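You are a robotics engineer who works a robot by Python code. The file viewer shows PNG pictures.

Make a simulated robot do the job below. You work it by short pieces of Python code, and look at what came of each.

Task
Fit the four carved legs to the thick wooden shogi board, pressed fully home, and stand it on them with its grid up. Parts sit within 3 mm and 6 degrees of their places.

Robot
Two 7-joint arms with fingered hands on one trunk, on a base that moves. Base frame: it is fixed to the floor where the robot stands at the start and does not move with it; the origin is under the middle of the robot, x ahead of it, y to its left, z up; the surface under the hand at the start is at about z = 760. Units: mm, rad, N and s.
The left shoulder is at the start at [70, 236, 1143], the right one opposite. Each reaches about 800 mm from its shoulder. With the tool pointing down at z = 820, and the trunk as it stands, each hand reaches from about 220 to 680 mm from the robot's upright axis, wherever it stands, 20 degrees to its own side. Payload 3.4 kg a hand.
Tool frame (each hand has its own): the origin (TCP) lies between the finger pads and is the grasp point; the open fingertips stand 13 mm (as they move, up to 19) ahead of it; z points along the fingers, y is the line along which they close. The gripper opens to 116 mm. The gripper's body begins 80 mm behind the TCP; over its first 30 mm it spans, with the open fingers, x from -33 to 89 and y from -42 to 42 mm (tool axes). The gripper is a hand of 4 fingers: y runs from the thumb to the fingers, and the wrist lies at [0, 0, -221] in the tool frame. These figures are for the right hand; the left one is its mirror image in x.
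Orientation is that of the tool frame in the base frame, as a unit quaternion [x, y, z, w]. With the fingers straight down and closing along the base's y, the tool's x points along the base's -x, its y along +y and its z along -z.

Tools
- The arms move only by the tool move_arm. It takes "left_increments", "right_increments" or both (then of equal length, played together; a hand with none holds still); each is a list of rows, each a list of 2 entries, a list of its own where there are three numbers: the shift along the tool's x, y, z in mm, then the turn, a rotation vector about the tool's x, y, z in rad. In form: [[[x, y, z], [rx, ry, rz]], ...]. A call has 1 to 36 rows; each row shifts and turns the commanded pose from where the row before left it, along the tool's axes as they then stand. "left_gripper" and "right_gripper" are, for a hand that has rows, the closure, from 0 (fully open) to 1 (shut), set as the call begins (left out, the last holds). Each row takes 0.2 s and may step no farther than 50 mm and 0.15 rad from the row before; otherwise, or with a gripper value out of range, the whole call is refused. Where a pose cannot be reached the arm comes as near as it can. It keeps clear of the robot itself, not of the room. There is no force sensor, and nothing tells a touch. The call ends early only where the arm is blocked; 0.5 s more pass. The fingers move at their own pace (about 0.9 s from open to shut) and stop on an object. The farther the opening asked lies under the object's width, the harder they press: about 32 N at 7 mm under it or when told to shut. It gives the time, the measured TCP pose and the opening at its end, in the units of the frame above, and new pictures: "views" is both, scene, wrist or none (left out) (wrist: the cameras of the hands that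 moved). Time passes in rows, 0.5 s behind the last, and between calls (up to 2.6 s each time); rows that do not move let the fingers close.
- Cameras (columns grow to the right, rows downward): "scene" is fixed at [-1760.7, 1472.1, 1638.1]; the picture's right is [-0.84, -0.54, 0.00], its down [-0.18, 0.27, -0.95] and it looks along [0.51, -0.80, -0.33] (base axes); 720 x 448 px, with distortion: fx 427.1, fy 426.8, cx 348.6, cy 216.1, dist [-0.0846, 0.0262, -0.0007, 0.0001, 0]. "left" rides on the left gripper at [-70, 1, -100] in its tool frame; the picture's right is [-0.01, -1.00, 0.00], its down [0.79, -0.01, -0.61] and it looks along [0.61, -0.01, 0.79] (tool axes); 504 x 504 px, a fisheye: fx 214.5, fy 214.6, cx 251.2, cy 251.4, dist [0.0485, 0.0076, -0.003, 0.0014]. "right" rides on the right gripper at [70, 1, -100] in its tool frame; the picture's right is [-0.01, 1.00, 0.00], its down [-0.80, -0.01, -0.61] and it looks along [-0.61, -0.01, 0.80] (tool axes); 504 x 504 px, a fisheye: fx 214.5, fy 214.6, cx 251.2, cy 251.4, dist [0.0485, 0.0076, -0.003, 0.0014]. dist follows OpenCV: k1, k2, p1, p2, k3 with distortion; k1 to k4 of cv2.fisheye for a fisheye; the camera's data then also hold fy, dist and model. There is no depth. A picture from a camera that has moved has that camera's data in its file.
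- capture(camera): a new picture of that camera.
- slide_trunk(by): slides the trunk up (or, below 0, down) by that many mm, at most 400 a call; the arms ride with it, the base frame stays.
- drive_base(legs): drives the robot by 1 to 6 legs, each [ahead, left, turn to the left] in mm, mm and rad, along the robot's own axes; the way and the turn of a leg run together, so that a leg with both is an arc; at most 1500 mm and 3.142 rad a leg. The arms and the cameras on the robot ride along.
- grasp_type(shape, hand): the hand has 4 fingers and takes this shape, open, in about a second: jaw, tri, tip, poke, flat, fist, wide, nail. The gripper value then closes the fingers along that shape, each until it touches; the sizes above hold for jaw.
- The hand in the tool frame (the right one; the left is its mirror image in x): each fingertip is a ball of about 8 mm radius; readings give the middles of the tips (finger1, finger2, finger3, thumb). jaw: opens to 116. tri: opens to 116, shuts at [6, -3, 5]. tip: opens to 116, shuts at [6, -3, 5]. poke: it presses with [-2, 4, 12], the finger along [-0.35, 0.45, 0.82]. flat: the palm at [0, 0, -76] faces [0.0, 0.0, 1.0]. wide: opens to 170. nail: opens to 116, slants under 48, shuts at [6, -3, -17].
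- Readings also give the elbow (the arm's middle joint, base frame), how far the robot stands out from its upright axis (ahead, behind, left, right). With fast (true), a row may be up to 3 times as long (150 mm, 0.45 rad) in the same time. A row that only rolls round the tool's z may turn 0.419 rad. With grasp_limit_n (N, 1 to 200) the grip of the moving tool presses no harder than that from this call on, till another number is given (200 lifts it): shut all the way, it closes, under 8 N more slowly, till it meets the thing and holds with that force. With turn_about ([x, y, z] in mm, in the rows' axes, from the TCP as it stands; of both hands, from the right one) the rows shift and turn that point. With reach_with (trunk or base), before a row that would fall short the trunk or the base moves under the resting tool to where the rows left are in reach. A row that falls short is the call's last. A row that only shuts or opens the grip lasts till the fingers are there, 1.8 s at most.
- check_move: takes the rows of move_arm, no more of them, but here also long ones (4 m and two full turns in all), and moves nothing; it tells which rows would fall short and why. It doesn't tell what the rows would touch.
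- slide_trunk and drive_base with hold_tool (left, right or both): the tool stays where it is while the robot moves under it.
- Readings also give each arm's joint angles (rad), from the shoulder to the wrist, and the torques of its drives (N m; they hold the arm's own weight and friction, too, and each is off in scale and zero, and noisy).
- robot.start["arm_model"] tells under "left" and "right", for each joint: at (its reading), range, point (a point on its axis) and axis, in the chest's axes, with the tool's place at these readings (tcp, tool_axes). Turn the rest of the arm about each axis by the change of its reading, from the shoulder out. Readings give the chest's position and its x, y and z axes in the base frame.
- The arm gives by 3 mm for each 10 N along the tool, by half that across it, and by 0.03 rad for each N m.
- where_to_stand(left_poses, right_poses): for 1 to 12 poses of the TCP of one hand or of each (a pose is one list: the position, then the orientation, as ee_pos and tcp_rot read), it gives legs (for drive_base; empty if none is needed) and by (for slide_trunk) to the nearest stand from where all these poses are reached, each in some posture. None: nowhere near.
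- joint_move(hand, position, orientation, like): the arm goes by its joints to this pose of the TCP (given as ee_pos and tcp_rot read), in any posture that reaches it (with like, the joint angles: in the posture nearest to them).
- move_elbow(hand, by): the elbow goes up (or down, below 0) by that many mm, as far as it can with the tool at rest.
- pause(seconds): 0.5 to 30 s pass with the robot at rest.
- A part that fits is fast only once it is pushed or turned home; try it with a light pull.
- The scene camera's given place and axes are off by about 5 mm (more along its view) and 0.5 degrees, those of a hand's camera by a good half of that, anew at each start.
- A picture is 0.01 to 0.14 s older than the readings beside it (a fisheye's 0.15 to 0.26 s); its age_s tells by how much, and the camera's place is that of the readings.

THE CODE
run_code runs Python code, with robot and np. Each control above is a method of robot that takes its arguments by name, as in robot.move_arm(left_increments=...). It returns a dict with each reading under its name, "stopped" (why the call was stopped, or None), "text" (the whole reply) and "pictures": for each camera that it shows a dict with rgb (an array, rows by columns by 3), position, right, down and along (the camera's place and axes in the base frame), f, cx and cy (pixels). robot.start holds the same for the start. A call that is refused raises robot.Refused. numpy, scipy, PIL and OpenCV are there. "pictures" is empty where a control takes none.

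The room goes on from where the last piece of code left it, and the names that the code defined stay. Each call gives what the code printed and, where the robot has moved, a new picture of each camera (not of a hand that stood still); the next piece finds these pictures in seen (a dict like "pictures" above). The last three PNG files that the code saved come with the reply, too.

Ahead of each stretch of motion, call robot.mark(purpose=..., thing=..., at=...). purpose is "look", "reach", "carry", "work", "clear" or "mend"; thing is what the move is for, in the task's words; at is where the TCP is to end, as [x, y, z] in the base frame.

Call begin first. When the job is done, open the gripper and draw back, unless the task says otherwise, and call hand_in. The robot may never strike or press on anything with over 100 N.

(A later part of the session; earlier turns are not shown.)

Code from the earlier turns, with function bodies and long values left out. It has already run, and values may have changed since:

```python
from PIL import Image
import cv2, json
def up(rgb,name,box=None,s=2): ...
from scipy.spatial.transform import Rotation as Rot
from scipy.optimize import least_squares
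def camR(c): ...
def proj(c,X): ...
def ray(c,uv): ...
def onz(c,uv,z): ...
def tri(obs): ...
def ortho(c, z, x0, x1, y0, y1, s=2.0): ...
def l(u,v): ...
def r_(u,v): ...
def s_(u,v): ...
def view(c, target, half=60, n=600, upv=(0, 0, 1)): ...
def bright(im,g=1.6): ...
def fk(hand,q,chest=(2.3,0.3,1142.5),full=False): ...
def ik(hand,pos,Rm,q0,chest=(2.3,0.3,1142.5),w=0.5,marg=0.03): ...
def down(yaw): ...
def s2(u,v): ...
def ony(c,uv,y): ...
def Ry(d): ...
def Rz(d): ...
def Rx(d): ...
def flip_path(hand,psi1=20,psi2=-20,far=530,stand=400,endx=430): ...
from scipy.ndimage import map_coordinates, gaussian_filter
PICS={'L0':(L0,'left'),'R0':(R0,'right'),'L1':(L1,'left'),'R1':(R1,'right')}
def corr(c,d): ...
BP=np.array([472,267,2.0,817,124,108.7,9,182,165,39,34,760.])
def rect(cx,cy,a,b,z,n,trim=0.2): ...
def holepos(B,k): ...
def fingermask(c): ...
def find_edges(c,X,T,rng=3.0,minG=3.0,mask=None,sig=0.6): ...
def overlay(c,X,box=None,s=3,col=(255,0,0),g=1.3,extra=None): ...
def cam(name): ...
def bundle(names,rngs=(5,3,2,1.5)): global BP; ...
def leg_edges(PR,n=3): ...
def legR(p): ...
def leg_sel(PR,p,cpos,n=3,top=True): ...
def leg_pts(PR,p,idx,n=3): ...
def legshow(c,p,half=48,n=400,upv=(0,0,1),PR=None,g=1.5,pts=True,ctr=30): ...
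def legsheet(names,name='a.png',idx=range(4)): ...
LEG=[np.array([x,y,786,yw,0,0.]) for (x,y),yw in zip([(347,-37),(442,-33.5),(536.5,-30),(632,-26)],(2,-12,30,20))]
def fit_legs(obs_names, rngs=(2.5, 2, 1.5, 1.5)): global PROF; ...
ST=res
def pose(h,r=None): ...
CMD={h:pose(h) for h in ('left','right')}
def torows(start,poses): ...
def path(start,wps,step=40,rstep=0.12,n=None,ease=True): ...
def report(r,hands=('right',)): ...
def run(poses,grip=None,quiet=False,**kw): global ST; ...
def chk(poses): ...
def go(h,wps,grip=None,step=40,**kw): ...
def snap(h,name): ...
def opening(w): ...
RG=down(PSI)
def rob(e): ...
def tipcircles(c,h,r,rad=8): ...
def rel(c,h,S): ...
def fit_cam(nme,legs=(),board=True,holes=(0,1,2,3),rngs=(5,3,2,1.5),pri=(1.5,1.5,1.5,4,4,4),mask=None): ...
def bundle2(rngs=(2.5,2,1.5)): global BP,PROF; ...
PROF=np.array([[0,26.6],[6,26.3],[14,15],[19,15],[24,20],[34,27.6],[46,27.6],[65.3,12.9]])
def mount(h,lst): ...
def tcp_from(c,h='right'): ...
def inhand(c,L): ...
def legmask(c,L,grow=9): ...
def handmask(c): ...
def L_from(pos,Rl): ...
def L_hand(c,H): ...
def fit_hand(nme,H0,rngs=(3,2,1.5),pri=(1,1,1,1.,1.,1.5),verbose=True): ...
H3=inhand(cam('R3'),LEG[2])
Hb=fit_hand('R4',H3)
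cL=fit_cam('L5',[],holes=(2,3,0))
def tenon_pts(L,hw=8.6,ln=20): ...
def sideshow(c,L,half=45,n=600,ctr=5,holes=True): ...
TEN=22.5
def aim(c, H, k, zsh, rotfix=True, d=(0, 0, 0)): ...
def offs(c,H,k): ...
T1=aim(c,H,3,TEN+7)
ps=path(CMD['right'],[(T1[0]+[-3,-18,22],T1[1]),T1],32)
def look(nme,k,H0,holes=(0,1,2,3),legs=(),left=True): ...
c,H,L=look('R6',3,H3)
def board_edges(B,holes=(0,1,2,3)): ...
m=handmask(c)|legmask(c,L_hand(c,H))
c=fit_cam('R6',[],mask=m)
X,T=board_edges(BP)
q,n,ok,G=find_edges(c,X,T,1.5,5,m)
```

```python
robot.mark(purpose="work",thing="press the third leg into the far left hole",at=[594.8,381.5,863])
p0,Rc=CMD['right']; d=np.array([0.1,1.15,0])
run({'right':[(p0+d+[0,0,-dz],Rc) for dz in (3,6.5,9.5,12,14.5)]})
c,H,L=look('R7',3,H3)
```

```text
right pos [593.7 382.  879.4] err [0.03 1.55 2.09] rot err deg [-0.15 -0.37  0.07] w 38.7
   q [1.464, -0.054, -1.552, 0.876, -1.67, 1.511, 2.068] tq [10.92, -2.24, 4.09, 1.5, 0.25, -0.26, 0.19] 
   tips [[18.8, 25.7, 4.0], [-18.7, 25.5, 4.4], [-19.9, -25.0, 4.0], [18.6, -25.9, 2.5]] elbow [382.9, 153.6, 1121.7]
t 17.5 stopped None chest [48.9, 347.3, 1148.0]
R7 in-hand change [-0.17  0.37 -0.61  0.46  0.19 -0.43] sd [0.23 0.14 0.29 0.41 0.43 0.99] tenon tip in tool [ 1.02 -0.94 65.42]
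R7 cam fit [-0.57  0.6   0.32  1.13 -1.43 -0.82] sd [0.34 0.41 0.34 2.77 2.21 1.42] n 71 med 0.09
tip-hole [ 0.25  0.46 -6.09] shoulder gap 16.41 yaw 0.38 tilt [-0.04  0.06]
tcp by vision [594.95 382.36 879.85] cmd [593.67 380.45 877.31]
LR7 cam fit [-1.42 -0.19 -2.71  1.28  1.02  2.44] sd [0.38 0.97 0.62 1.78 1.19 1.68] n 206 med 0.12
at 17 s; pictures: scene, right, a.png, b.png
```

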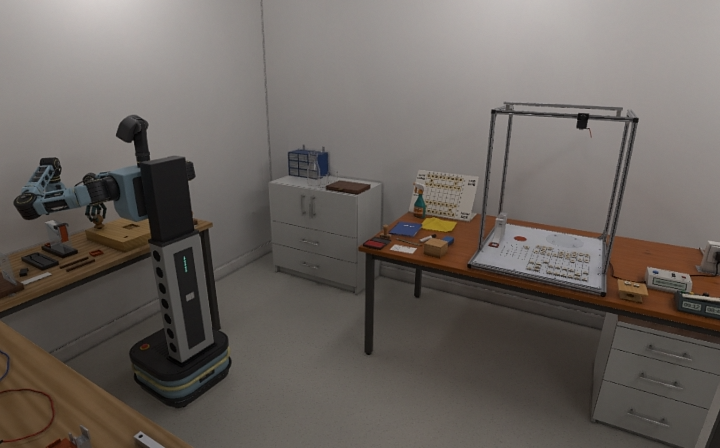

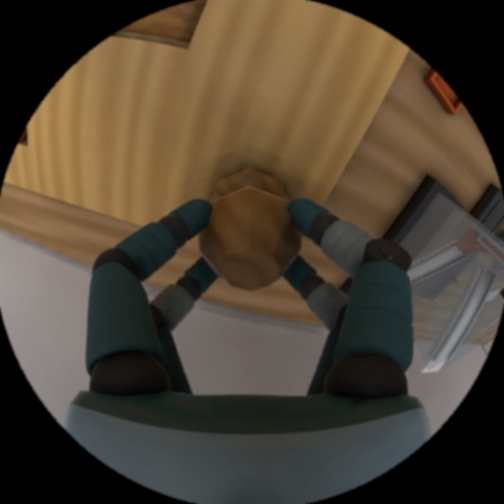

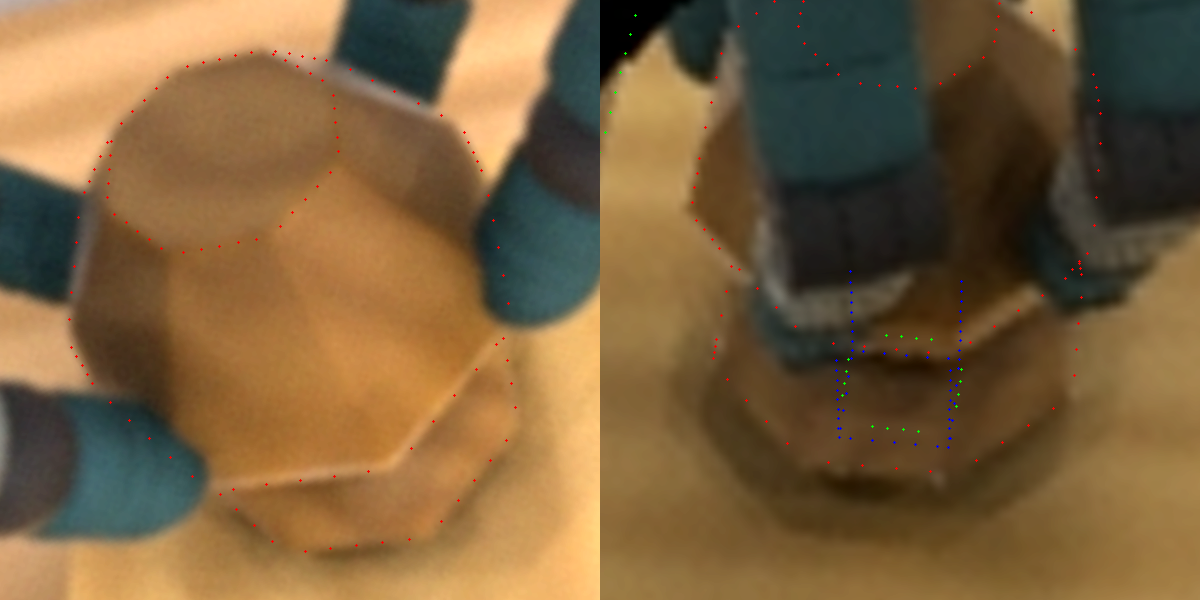

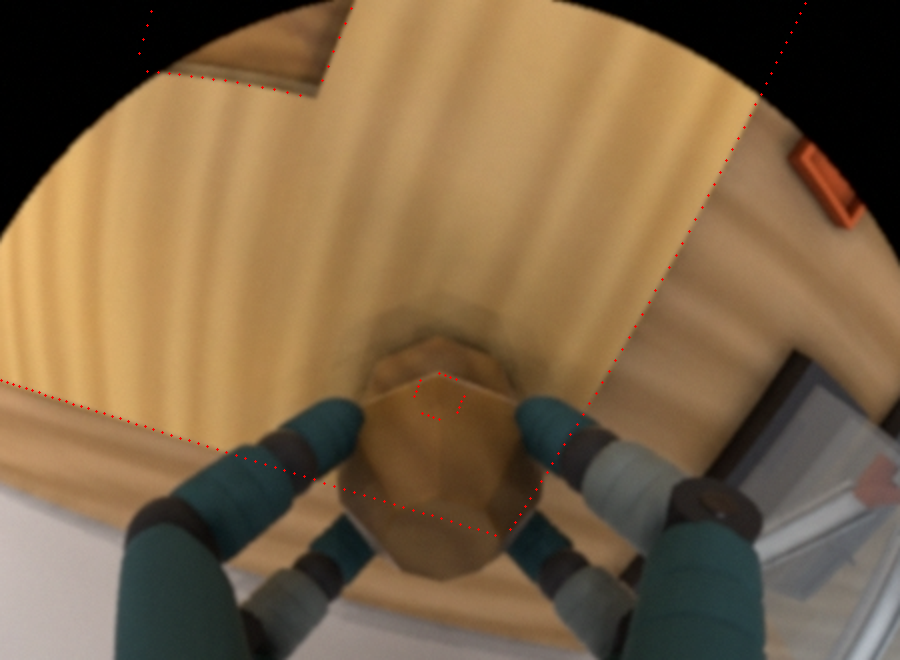

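```python
p0,Rc=CMD['right']
run({'right':[(p0+[0,0,-dz],Rc) for dz in (4,8,12,15,18,21,23.5)]})
c,H,L=look('R8',3,H3)
```

```text
right pos [593.4 380.9 869.3] err [-0.27  0.45 15.49] rot err deg [ 0.06 -0.79  0.07] w 39.4
   q [1.442, -0.063, -1.562, 0.853, -1.681, 1.484, 2.056] tq [-1.2, -3.61, -4.14, 0.97, 0.98, -0.42, 0.17] 
   tips [[18.8, 25.7, 4.0], [-18.7, 25.5, 4.4], [-19.9, -25.0, 4.0], [18.6, -25.9, 2.5]] elbow [383.8, 155.5, 1114.7]
t 19.2 stopped None chest [44.4, 346.2, 1150.1]
R8 in-hand change [-0.3   0.15 -1.06  0.12  0.21 -0.53] sd [0.29 0.15 0.3  0.44 0.58 1.04] tenon tip in tool [ 0.91 -0.82 64.97]
R8 cam fit [-0.6   0.45 -0.38 -0.28  1.57 -0.25] sd [0.36 0.4  0.34 2.95 2.43 1.63] n 57 med 0.11
tip-hole [ -0.19   0.37 -15.94] shoulder gap 6.56 yaw 0.56 tilt [ 0.43 -0.18]
tcp by vision [594.   381.9  869.55] cmd [593.67 380.45 853.81]
LR8 cam fit [-2.48 -0.33 -2.98  0.19  0.16  1.87] sd [0.4  0.98 0.66 1.82 1.27 1.7 ] n 205 med 0.13
at 19 s; pictures: scene, right, a.png, b.png
```

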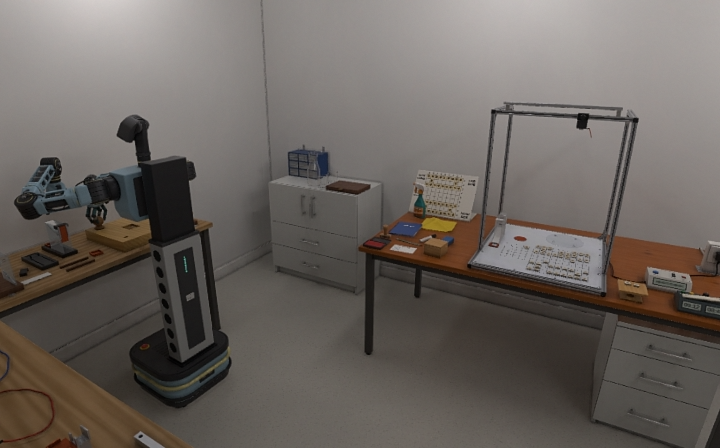

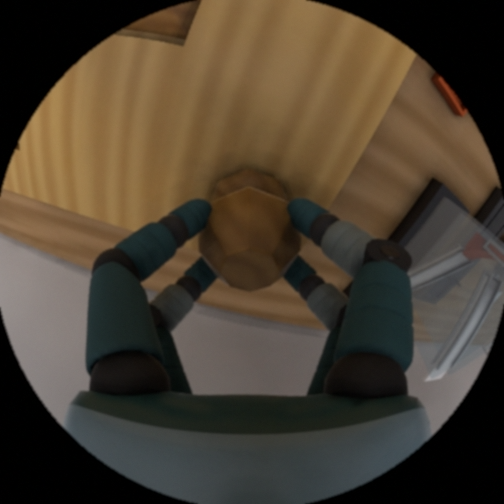

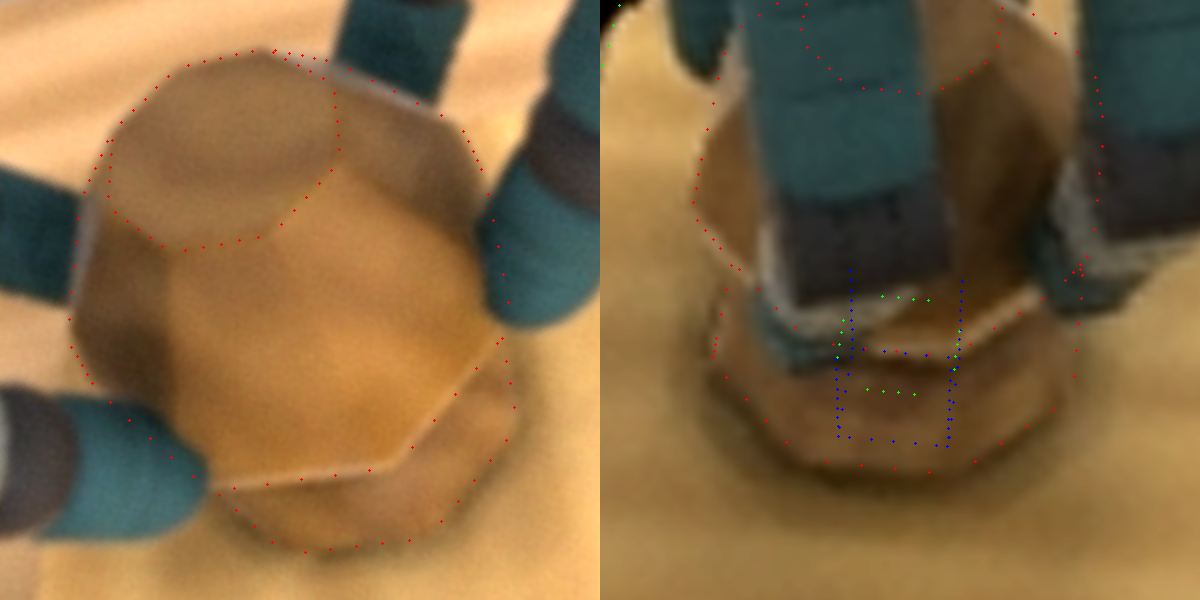

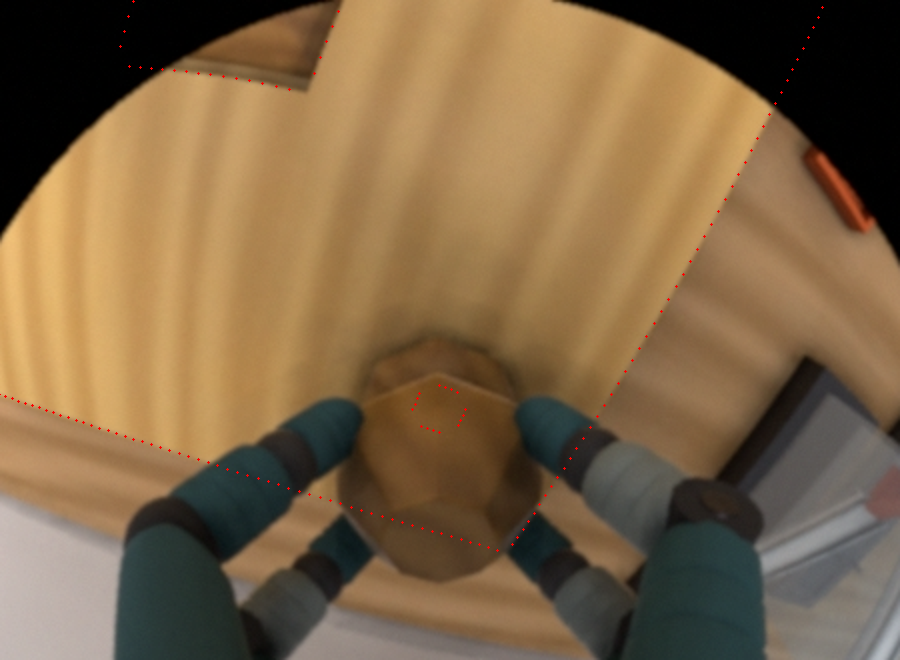

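```python
def force(h,S,tq0):
    A=np.array(S['chest axes']).T; p,R,pts,axs=fk(h,S[h+'_joint angles'],np.zeros(3),True)
    J=np.c_[np.cross(axs,(p-pts)/1000),axs]; dt=np.array(S[h+'_joint torques'])-np.array(tq0)
    w=np.linalg.lstsq(np.vstack([J,np.diag([.005,.005,.005,.1,.1,.1])]),np.r_[dt,np.zeros(6)],rcond=None)[0]; return w
TQ0=[11.0,-1.9,4.0,1.4,0.1,-0.18,0.17]; print('force by hand',force('right',ST,TQ0))
p0,Rc=CMD['right']
run({'right':[(p0+[0,0,-dz],Rc) for dz in (3,6,9,11)]}); print('force by hand',force('right',ST,TQ0))
c,H,L=look('R9',3,H3)
```

```text
force by hand [  6.27   9.05 -28.    -2.39   1.16   0.02]
right pos [594.1 380.5 869.6] err [ 0.43  0.05 26.79] rot err deg [-0.05 -0.82  0.18] w 40.3
   q [1.447, -0.061, -1.564, 0.864, -1.682, 1.485, 2.063] tq [9.7, -1.23, 2.38, 0.09, -1.61, -1.64, 0.17] 
   tips [[18.9, 26.2, 2.5], [-18.3, 24.9, 4.3], [-19.1, -25.9, 4.3], [19.7, -26.1, 3.5]] elbow [383.2, 155.0, 1116.0]
t 20.5 stopped stopped in row 4 (right hand): the arm was blocked; the commanded pose is now the measured one chest [45.7, 346.0, 1147.2]
t: 20.5
left_ee_pos: [487.6, 601.9, 1015.8]
left_tcp_rot: [0.003, 1.0, 0.0, 0.001]
left_width: 116.0
left_shape: jaw
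left_fingertips: [[-18.5, 65.8, 5.0], [19.1, 66.5, 5.0], [19.7, -66.1, 5.0], [-18.6, -65.5, 4.8]]
left_joint angles: [1.264, 0.974, -0.918, 1.908, -1.607, 2.0, -0.702]
left_joint torques: [7.66, -0.25, 6.68, 0.35, 0.14, 0.03, 0.05]
left_elbow: [288.5, 794.4, 1113.7]
right_ee_pos: [594.1, 380.5, 869.6]
right_tcp_rot: [-0.215, 0.977, 0.003, 0.008]
right_width: 40.3
right_shape: jaw
right_fingertips: [[18.9, 26.2, 2.5], [-18.3, 24.9, 4.3], [-19.1, -25.9, 4.3], [19.7, -26.1, 3.5]]
right_joint angles: [1.447, -0.061, -1.564, 0.864, -1.682, 1.485, 2.063]
right_joint torques: [9.7, -1.23, 2.38, 0.09, -1.61, -1.64, 0.17]
right_elbow: [383.2, 155.0, 1116.0]
right joints allow a turn about the tool's z of: [0.873, -5.061]
trunk travel left (down, up): [-656.0, 284.0]
robot x, y, heading: [47.8, 343.7, -0.003]
stands out: [599.0, 263.0, 525.0, 291.0]
chest position: [45.7, 346.0, 1147.2]
chest axes: [[1.0, -0.0031, -0.0002], [0.0031, 1.0, -0.0002], [0.0002, 0.0002, 1.0]]
stopped in row 4 (right hand): the arm was blocked; the commanded pose is now the measured one
force by hand [ 8.51  3.93 -8.35 -0.64 -0.36 -0.02]
R9 in-hand change [-0.83 -0.34 -1.48  0.2   0.57 -0.37] sd [0.39 0.16 0.37 0.48 0.55 1.17] tenon tip in tool [ 0.75 -1.4  64.55]
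R9 cam fit [ 1.39 -1.55  0.93  0.89  0.44 -0.08] sd [0.39 0.4  0.35 3.06 2.52 1.77] n 52 med 0.1
tip-hole [  0.33   0.48 -16.61] shoulder gap 5.89 yaw 0.48 tilt [ 0.23 -0.1 ]
tcp by vision [593.9  382.44 868.45] cmd [593.67 380.45 842.81]
LR9 cam fit [-1.15  2.4  -0.57  0.97  3.04 -0.16] sd [0.4  0.97 0.65 1.83 1.25 1.68] n 198 med 0.11
at 21 s; pictures: scene, a.png, b.png
```

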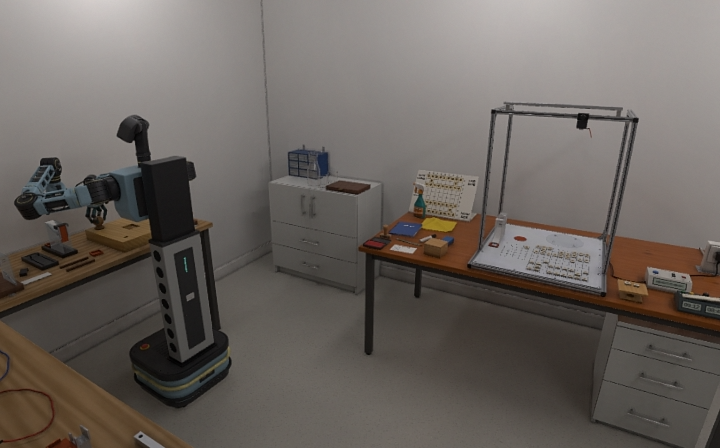

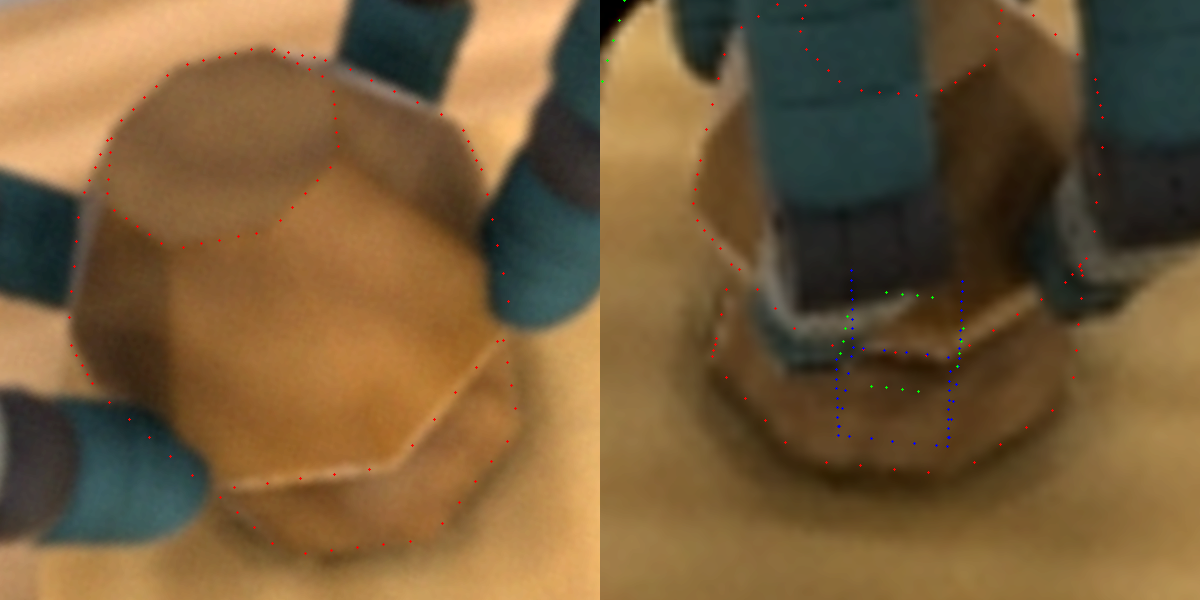

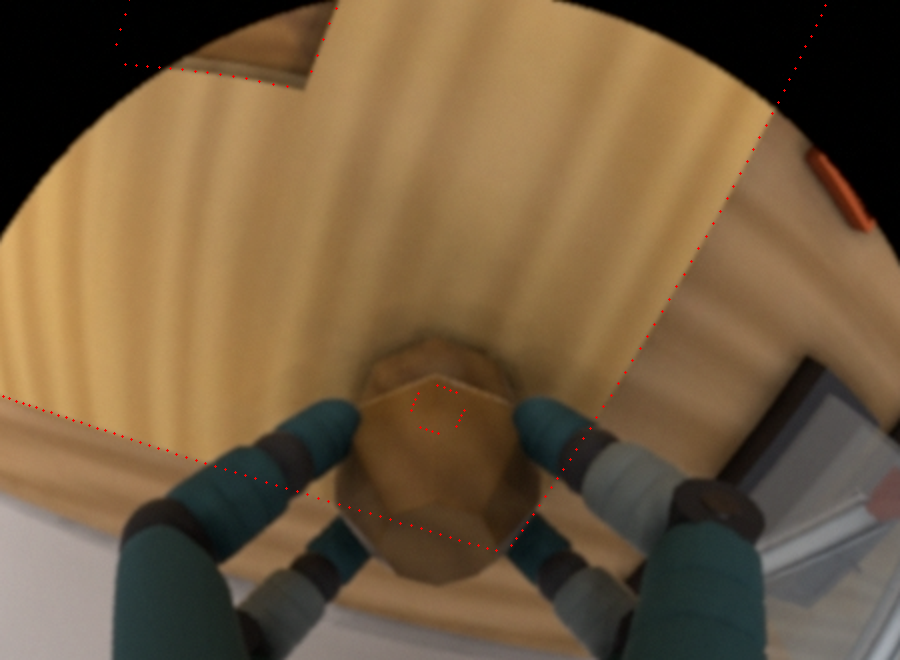

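```python
CMD['right']=pose('right')
RK=np.array([490,-34.4,2.28,788,185,28.])
def rack_edges(K,z=None):
    E=np.array(rect(0,0,K[4],K[5],0,60,0.02)); E=np.vstack([E[:60],E[120:180],E[60:120:8],E[180::8]]); R=Rz(K[2]); return E[:,:3]@R.T+[K[0],K[1],K[3] if z is None else z],E[:,3:]@R.T
ims=[]
for n_ in ('R0','R1','L0','R2','R3'):
    ims.append(bright(ortho(cam(n_),788,280,700,-90,20,3),1.8))
Image.fromarray(np.hstack(ims)).save('a.png')
c=cam('R5'); Image.fromarray(np.hstack([bright(view(c,LEG[3][:3]+[0,0,5],55,700)['rgb'],2),bright(view(cam('L1'),LEG[0][:3]+[0,0,5],55,700)['rgb'],2)])).save('b.png')
```

```text
at 21 s; pictures: a.png, b.png
```

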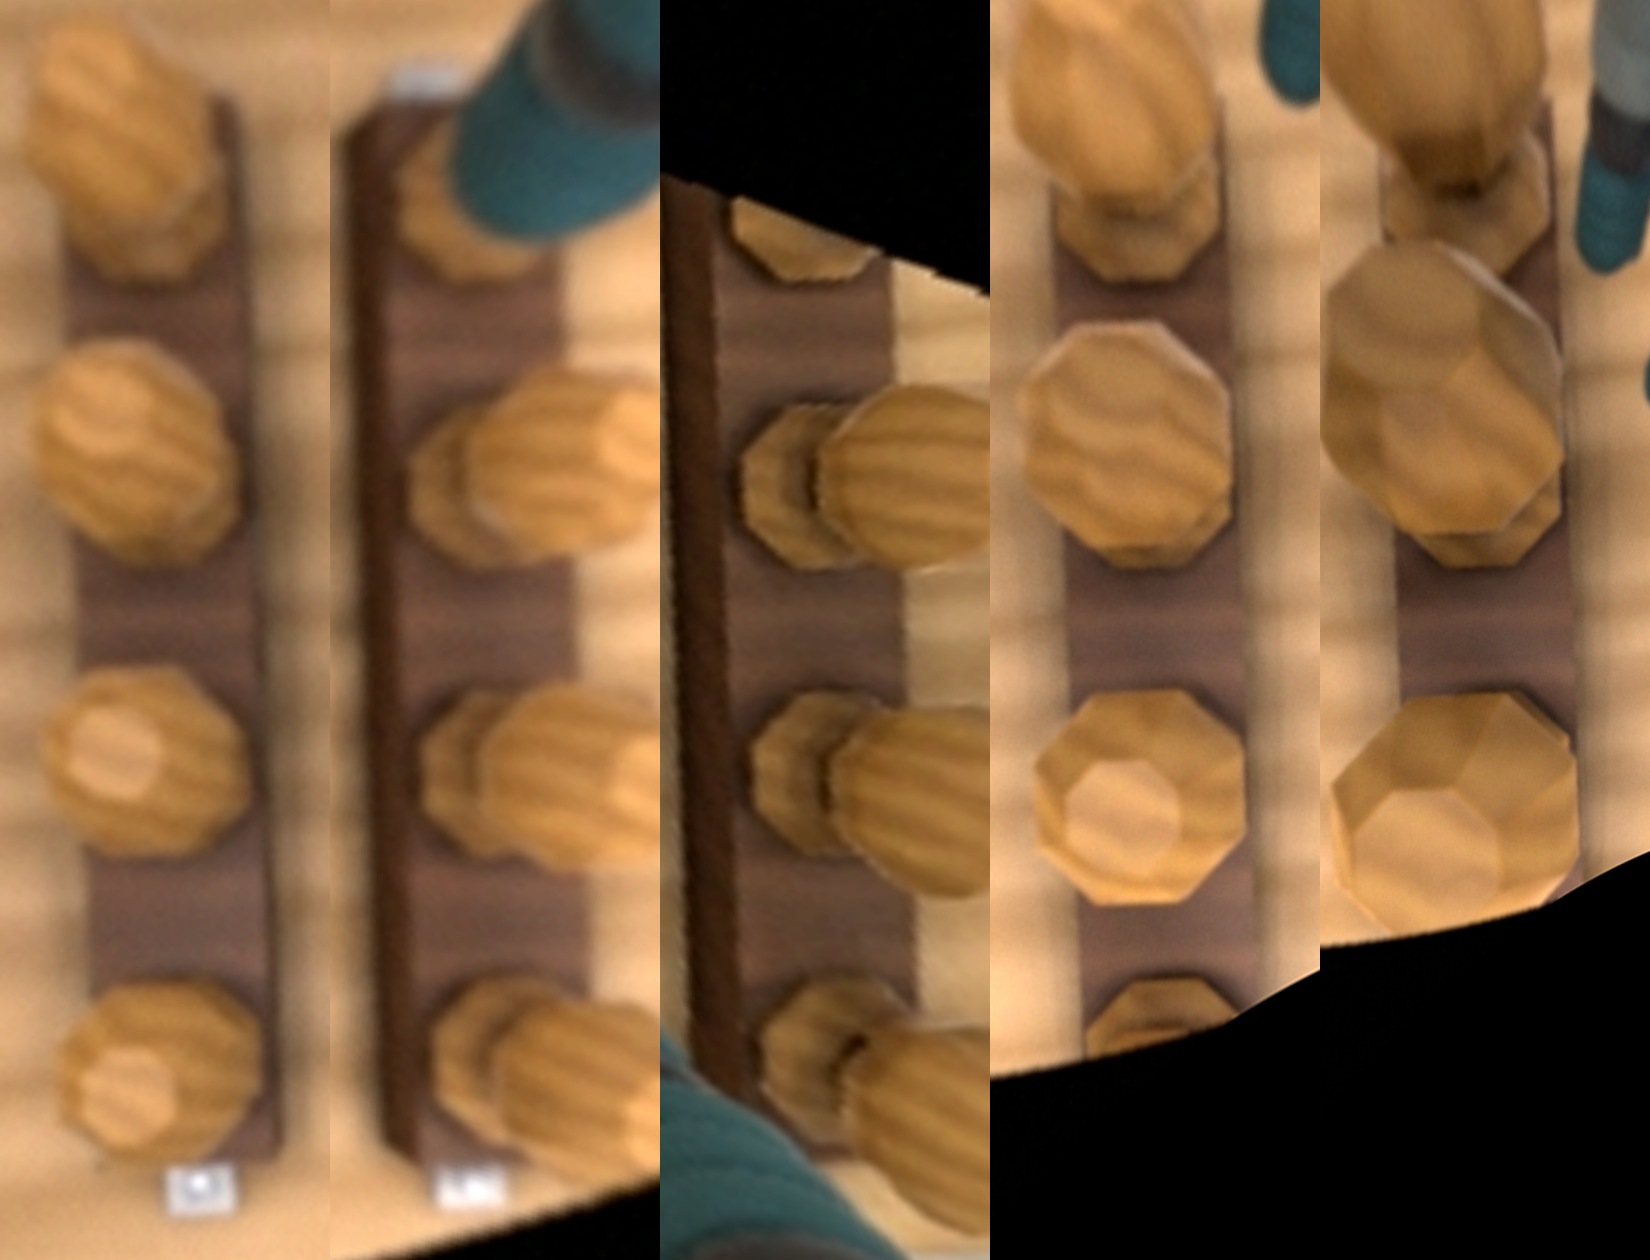

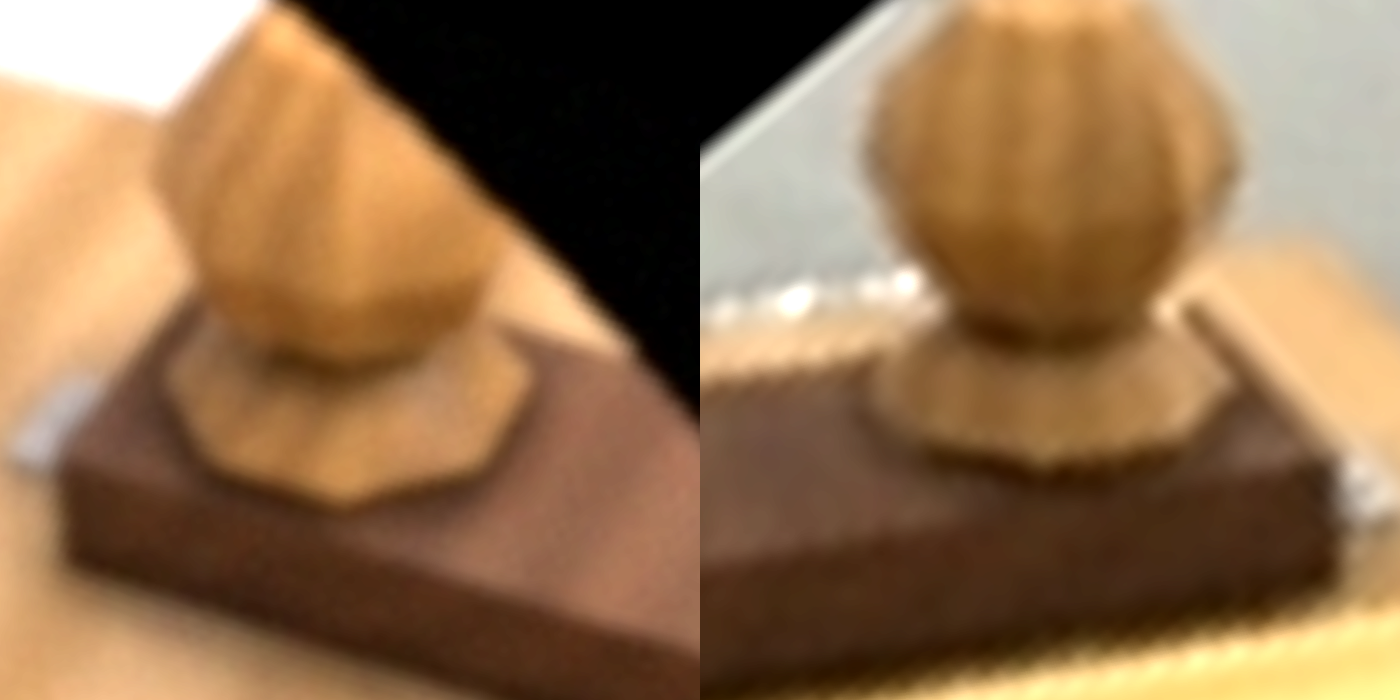

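```python
def holeshow(n_,k,depths=(),s=16):
    c=cam(n_); h=holepos(BP,k); im=ortho(c,BP[3],h[0]-13,h[0]+13,h[1]-13,h[1]+13,s).astype(float)
    g=im.mean(2); lo=np.percentile(g,1); mid=np.percentile(g[int(6*s):int(20*s),int(6*s):int(20*s)],97); im=np.clip((im-lo*0.7)/(mid*1.25-lo*0.7)*255,0,255).astype('u1')
    for d,col in depths:
        X=np.array(rect(0,0,9,9,-d,14,0.0))[:,:3]@Rz(BP[2]).T+h; r=X-c['position']; X=c['position']+r*((BP[3]-c['position'][2])/r[:,2])[:,None]
        for x,y,_ in X: cv2.circle(im,(int((h[1]+13-y)*s),int((h[0]+13-x)*s)),1,col,-1)
    return im[:416,:416]
D=((0,(0,255,0)),(17,(255,0,0)),(24,(0,80,255)))
Image.fromarray(np.vstack([np.hstack([holeshow('L0',k) for k in range(4)]),np.hstack([holeshow('L0',k,D) for k in range(4)]),np.hstack([holeshow(n_,k,D) for n_,k in (('R1',0),('R5',1),('R1',2),('L1',3))])])).save('a.png')
```

```text
at 21 s; pictures: a.png
```

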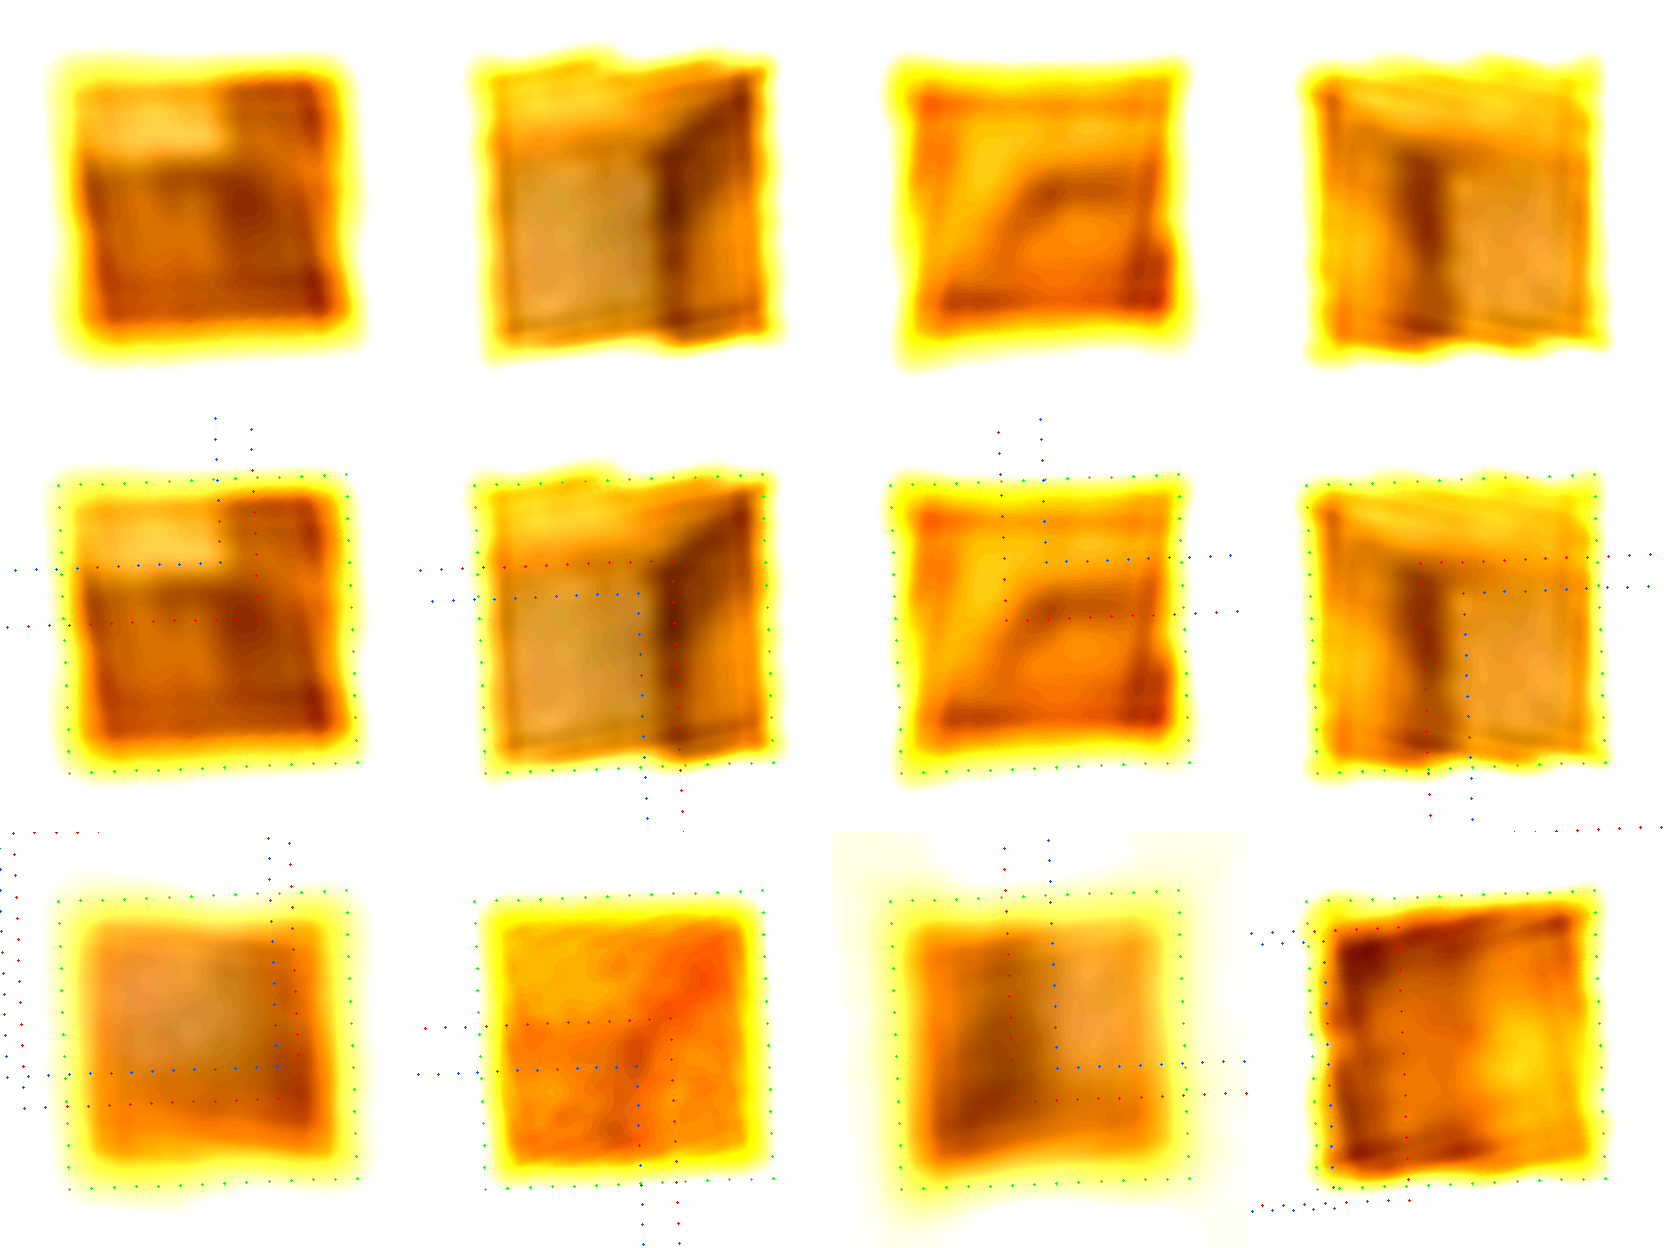

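```python
for n_ in ('L1','L5','LR6','LR7','LR8','LR9'):
    c=cam(n_); print(n_,c['position'],PICS[n_][0]['position'],np.degrees(Rot.from_matrix(camR(c).T@camR(cam('L1'))).as_rotvec()))
for n_ in ('R6','R7','R8','R9'):
    p,R=tcp_from(cam(n_)); print(n_,p,np.degrees(Rot.from_matrix(R@RG.T).as_rotvec()))
print(robot.check_move(right_increments=[[[0,0,0],[0,0,0]]])['text'])
Image.fromarray(np.hstack([bright(view(cam(n_),holepos(BP,3)+[0,0,15],42,560)['rgb'],1.9) for n_ in ('LR7','LR8','LR9')])).save('a.png')
```

```text
L1 [ 560.16  601.9  1119.77] [ 558.1  603.1 1114.2] [0. 0. 0.]
L5 [ 559.57  602.87 1120.61] [ 556.1  602.2 1114.3] [ 0.09 -0.03  0.09]
LR6 [ 559.44  603.34 1120.56] [ 556.   602.3 1114.3] [ 0.1  -0.06  0.09]
LR7 [ 559.72  602.89 1121.32] [ 556.1  602.5 1114.2] [0.17 0.01 0.08]
LR8 [ 557.49  602.35 1121.76] [ 553.6  600.9 1114.5] [ 0.13 -0.15  0.05]
LR9 [ 556.96  601.81 1121.7 ] [ 556.7  601.7 1114.7] [ 0.12 -0.04 -0.04]
R6 [594.78 380.37 895.46] [ 0.68 -0.23 -0.11]
R7 [594.95 382.36 879.85] [ 0.48 -0.33 -0.12]
R8 [594.   381.9  869.55] [ 0.65 -0.73 -0.05]
R9 [593.9  382.44 868.45] [ 0.68 -0.94  0.03]
every row is in reach
right fingertips at the last pose, as now bent (base frame): [[568.0, 397.0, 863.0], [603.0, 412.0, 862.0], [625.0, 366.0, 862.0], [590.0, 350.0, 863.0]]
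at 21 s; pictures: scene, a.png
```

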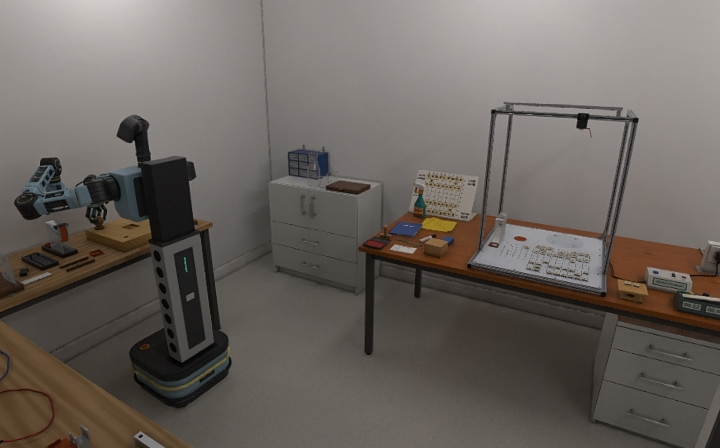

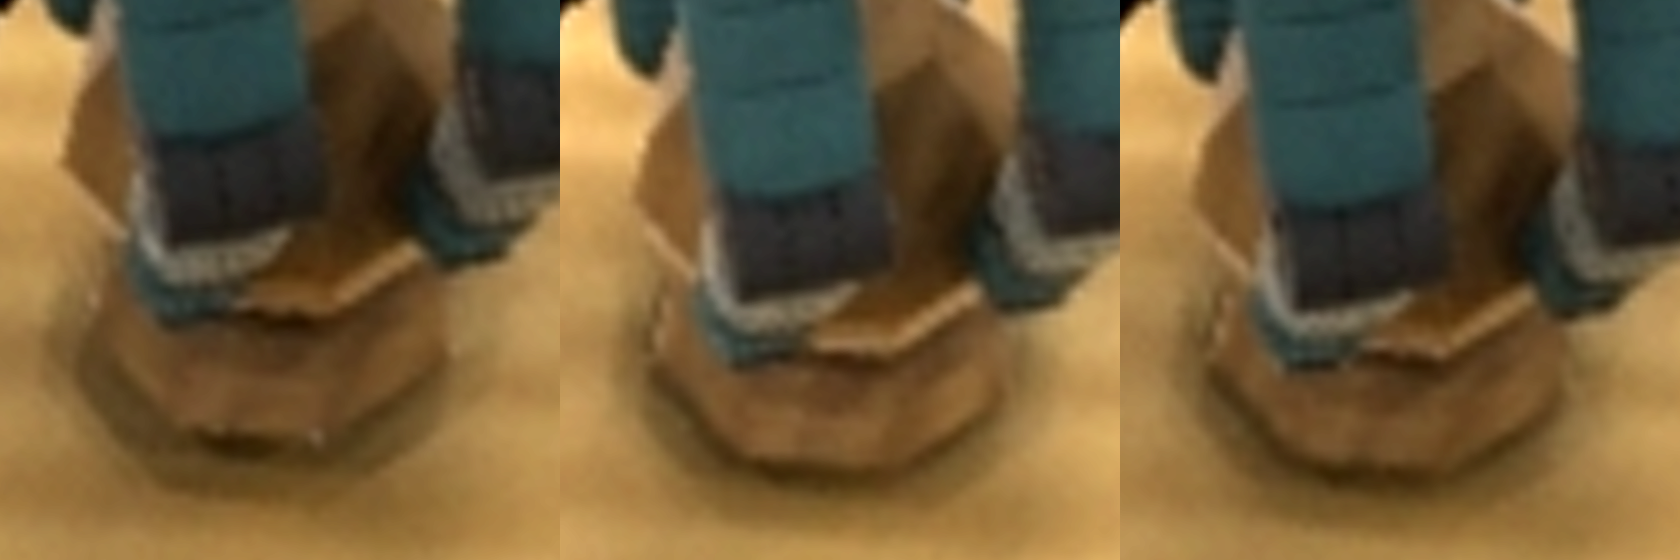

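```python
p0,Rc=CMD['right']; Rn=Rot.from_rotvec(np.radians([-0.1,0.6,-0.1])).as_matrix()@Rc
robot.mark(purpose="work",thing="press the third leg fully home",at=[594.8,382,863])
run({'right':[(p0+np.array([1.0,1.3,-16.5])*s,Rn) for s in (0.3,0.6,0.8,0.92,1,1,1)]}); print('force by hand',force('right',ST,TQ0)); print(ST['chest axes'])
c,H,L=look('R10',3,H3)
```

```text
right pos [593.2 381.1 869. ] err [-1.9 -0.7 15.9] rot err deg [ 0.19 -0.46 -0.01] w 40.7
   q [1.438, -0.093, -1.562, 0.796, -1.679, 1.482, 2.026] tq [-2.35, -2.97, -5.26, -0.04, -0.58, -2.08, 0.16] 
   tips [[18.9, 26.2, 2.5], [-18.3, 24.9, 4.3], [-19.1, -25.9, 4.3], [19.7, -26.1, 3.5]] elbow [387.3, 167.4, 1112.3]
t 22.0 stopped None chest [42.1, 344.9, 1148.3]
force by hand [ 13.9   12.5  -35.86  -2.84   0.58   0.03]
[[1.0, -0.0033, 0.0049], [0.0033, 1.0, 0.0009], [-0.0049, -0.0009, 1.0]]
R10 in-hand change [-0.88 -0.34 -1.14  0.11  0.28 -0.36] sd [0.39 0.14 0.35 0.46 0.55 1.14] tenon tip in tool [ 0.4  -1.29 64.89]
R10 cam fit [-0.47 -0.31  1.49  0.24 -0.22 -0.14] sd [0.37 0.4  0.34 2.95 2.38 1.68] n 57 med 0.11
tip-hole [  0.59   0.7  -16.64] shoulder gap 5.86 yaw 0.49 tilt [ 0.47 -0.12]
tcp by vision [594.12 382.37 868.75] cmd [595.1 381.8 853.1]
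LR10 cam fit [-1.94 -0.06 -2.43  0.4   0.36  0.52] sd [0.4  0.97 0.67 1.84 1.27 1.69] n 200 med 0.12
at 22 s; pictures: scene, left, a.png, b.png
```

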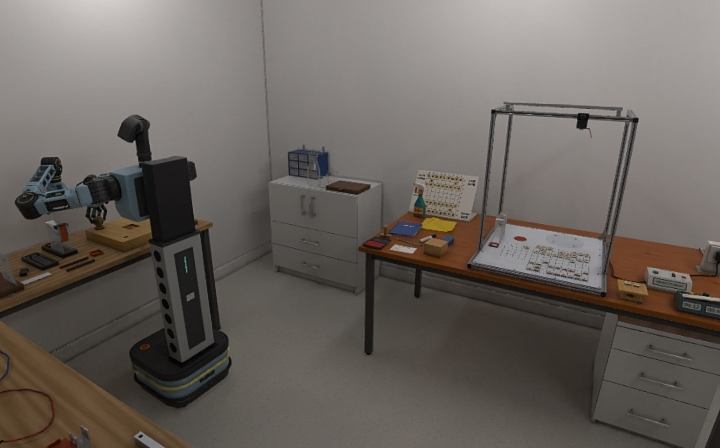

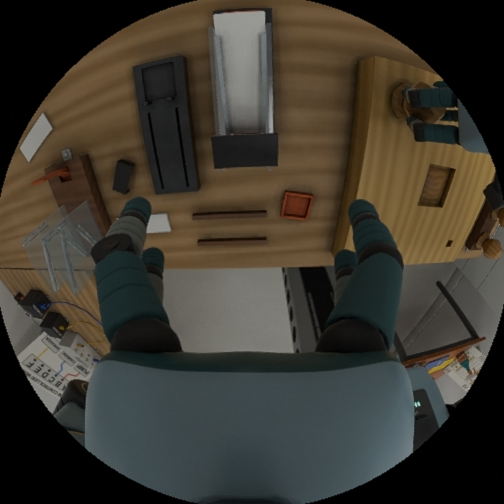

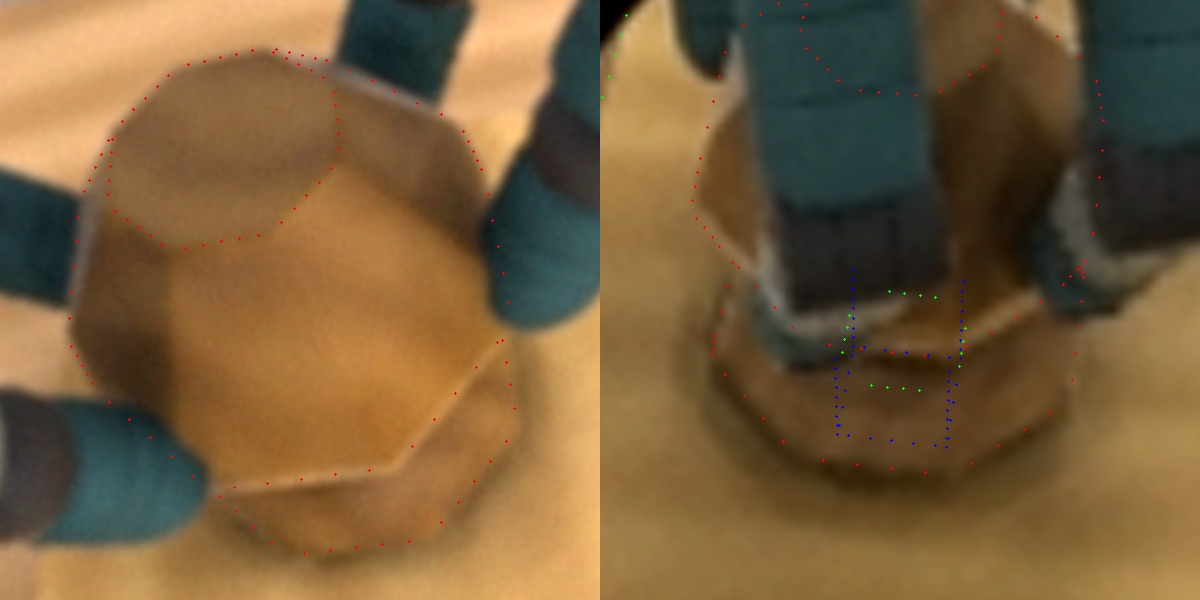

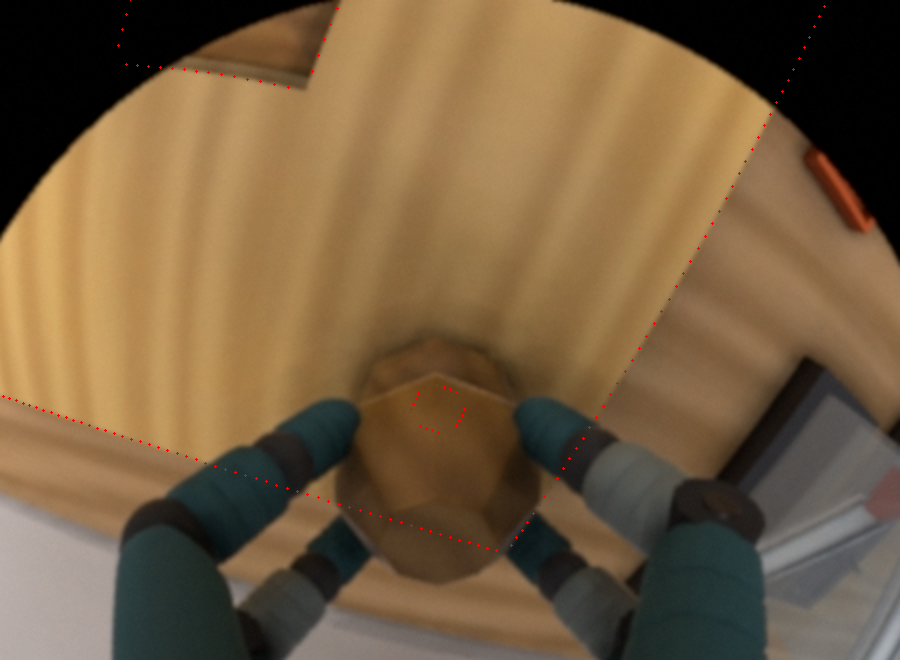

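```python
z0=ST['right_ee_pos'][2]
for i in range(4):
    p0,Rc=CMD['right']; r=run({'right':[(p0+[0,0,-3.],Rc)]},quiet=True)
    print(i,r['right_ee_pos'],'cmd',CMD['right'][0][2].round(1),r['right_joint torques'],force('right',ST,TQ0)[:3],r['right_width'],r['chest axes'][0])
    if r['stopped']: CMD['right']=pose('right'); break
    if r['right_ee_pos'][2]<z0-3: break
c,H,L=look('R11',3,H3)
```

```text
right pos [594.7 380.7 870.1] err [-0.4 -1.1 20. ] rot err deg [0.06 0.1  0.24] w 39.9
   q [1.445, -0.084, -1.56, 0.815, -1.672, 1.492, 2.035] tq [10.47, -1.69, 2.62, -0.71, -2.36, -2.31, 0.09] 
   tips [[19.0, 26.1, 4.3], [-18.3, 24.9, 4.3], [-19.1, -25.9, 4.3], [19.7, -26.1, 3.5]] elbow [384.2, 159.8, 1114.8]
t 23.1 stopped stopped in row 1 (right hand): the arm was blocked; the commanded pose is now the measured one chest [45.3, 345.4, 1147.6]
t: 23.1
left_ee_pos: [486.4, 601.5, 1017.1]
left_tcp_rot: [0.003, 1.0, -0.001, 0.0]
left_width: 116.0
left_shape: jaw
left_fingertips: [[-18.5, 65.8, 5.0], [19.1, 66.5, 5.0], [19.7, -66.1, 5.0], [-18.6, -65.5, 4.8]]
left_joint angles: [1.264, 0.974, -0.918, 1.906, -1.609, 1.998, -0.702]
left_joint torques: [7.69, -0.36, 6.59, 0.45, 0.1, 0.06, 0.04]
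left_elbow: [287.3, 795.5, 1111.4]
right_ee_pos: [594.7, 380.7, 870.1]
right_tcp_rot: [-0.216, 0.976, 0.004, 0.002]
right_width: 39.9
right_shape: jaw
right_fingertips: [[19.0, 26.1, 4.3], [-18.3, 24.9, 4.3], [-19.1, -25.9, 4.3], [19.7, -26.1, 3.5]]
right_joint angles: [1.445, -0.084, -1.56, 0.815, -1.672, 1.492, 2.035]
right_joint torques: [10.47, -1.69, 2.62, -0.71, -2.36, -2.31, 0.09]
right_elbow: [384.2, 159.8, 1114.8]
right joints allow a turn about the tool's z of: [0.873, -4.887]
trunk travel left (down, up): [-656.0, 284.0]
robot x, y, heading: [47.8, 343.7, -0.003]
stands out: [600.0, 263.0, 525.0, 293.0]
chest position: [45.3, 345.4, 1147.6]
chest axes: [[1.0, -0.0031, 0.0011], [0.0031, 1.0, 0.0003], [-0.0011, -0.0003, 1.0]]
stopped in row 1 (right hand): the arm was blocked; the commanded pose is now the measured one
0 [594.7, 380.7, 870.1] cmd 850.1 [10.47, -1.69, 2.62, -0.71, -2.36, -2.31, 0.09] [18.87 10.57 -9.69] 39.9 [1.0, -0.0031, 0.0011]
R11 in-hand change [-0.35 -0.17 -1.04  0.16  0.19 -0.2 ] sd [0.36 0.15 0.35 0.48 0.51 1.11] tenon tip in tool [ 0.84 -1.17 65.  ]
R11 cam fit [-0.71 -0.61  1.01  1.25 -1.14  0.68] sd [0.37 0.4  0.34 2.95 2.4  1.66] n 57 med 0.11
tip-hole [  0.1    0.45 -16.54] shoulder gap 5.96 yaw 0.33 tilt [0.21 0.18]
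tcp by vision [594.54 382.5  868.96] cmd [594.7 380.7 870.1]
LR11 cam fit [-1.31  2.13 -0.78  0.8   1.86 -0.85] sd [0.39 0.98 0.66 1.82 1.24 1.69] n 197 med 0.12
at 23 s; pictures: scene, left, a.png, b.png
```

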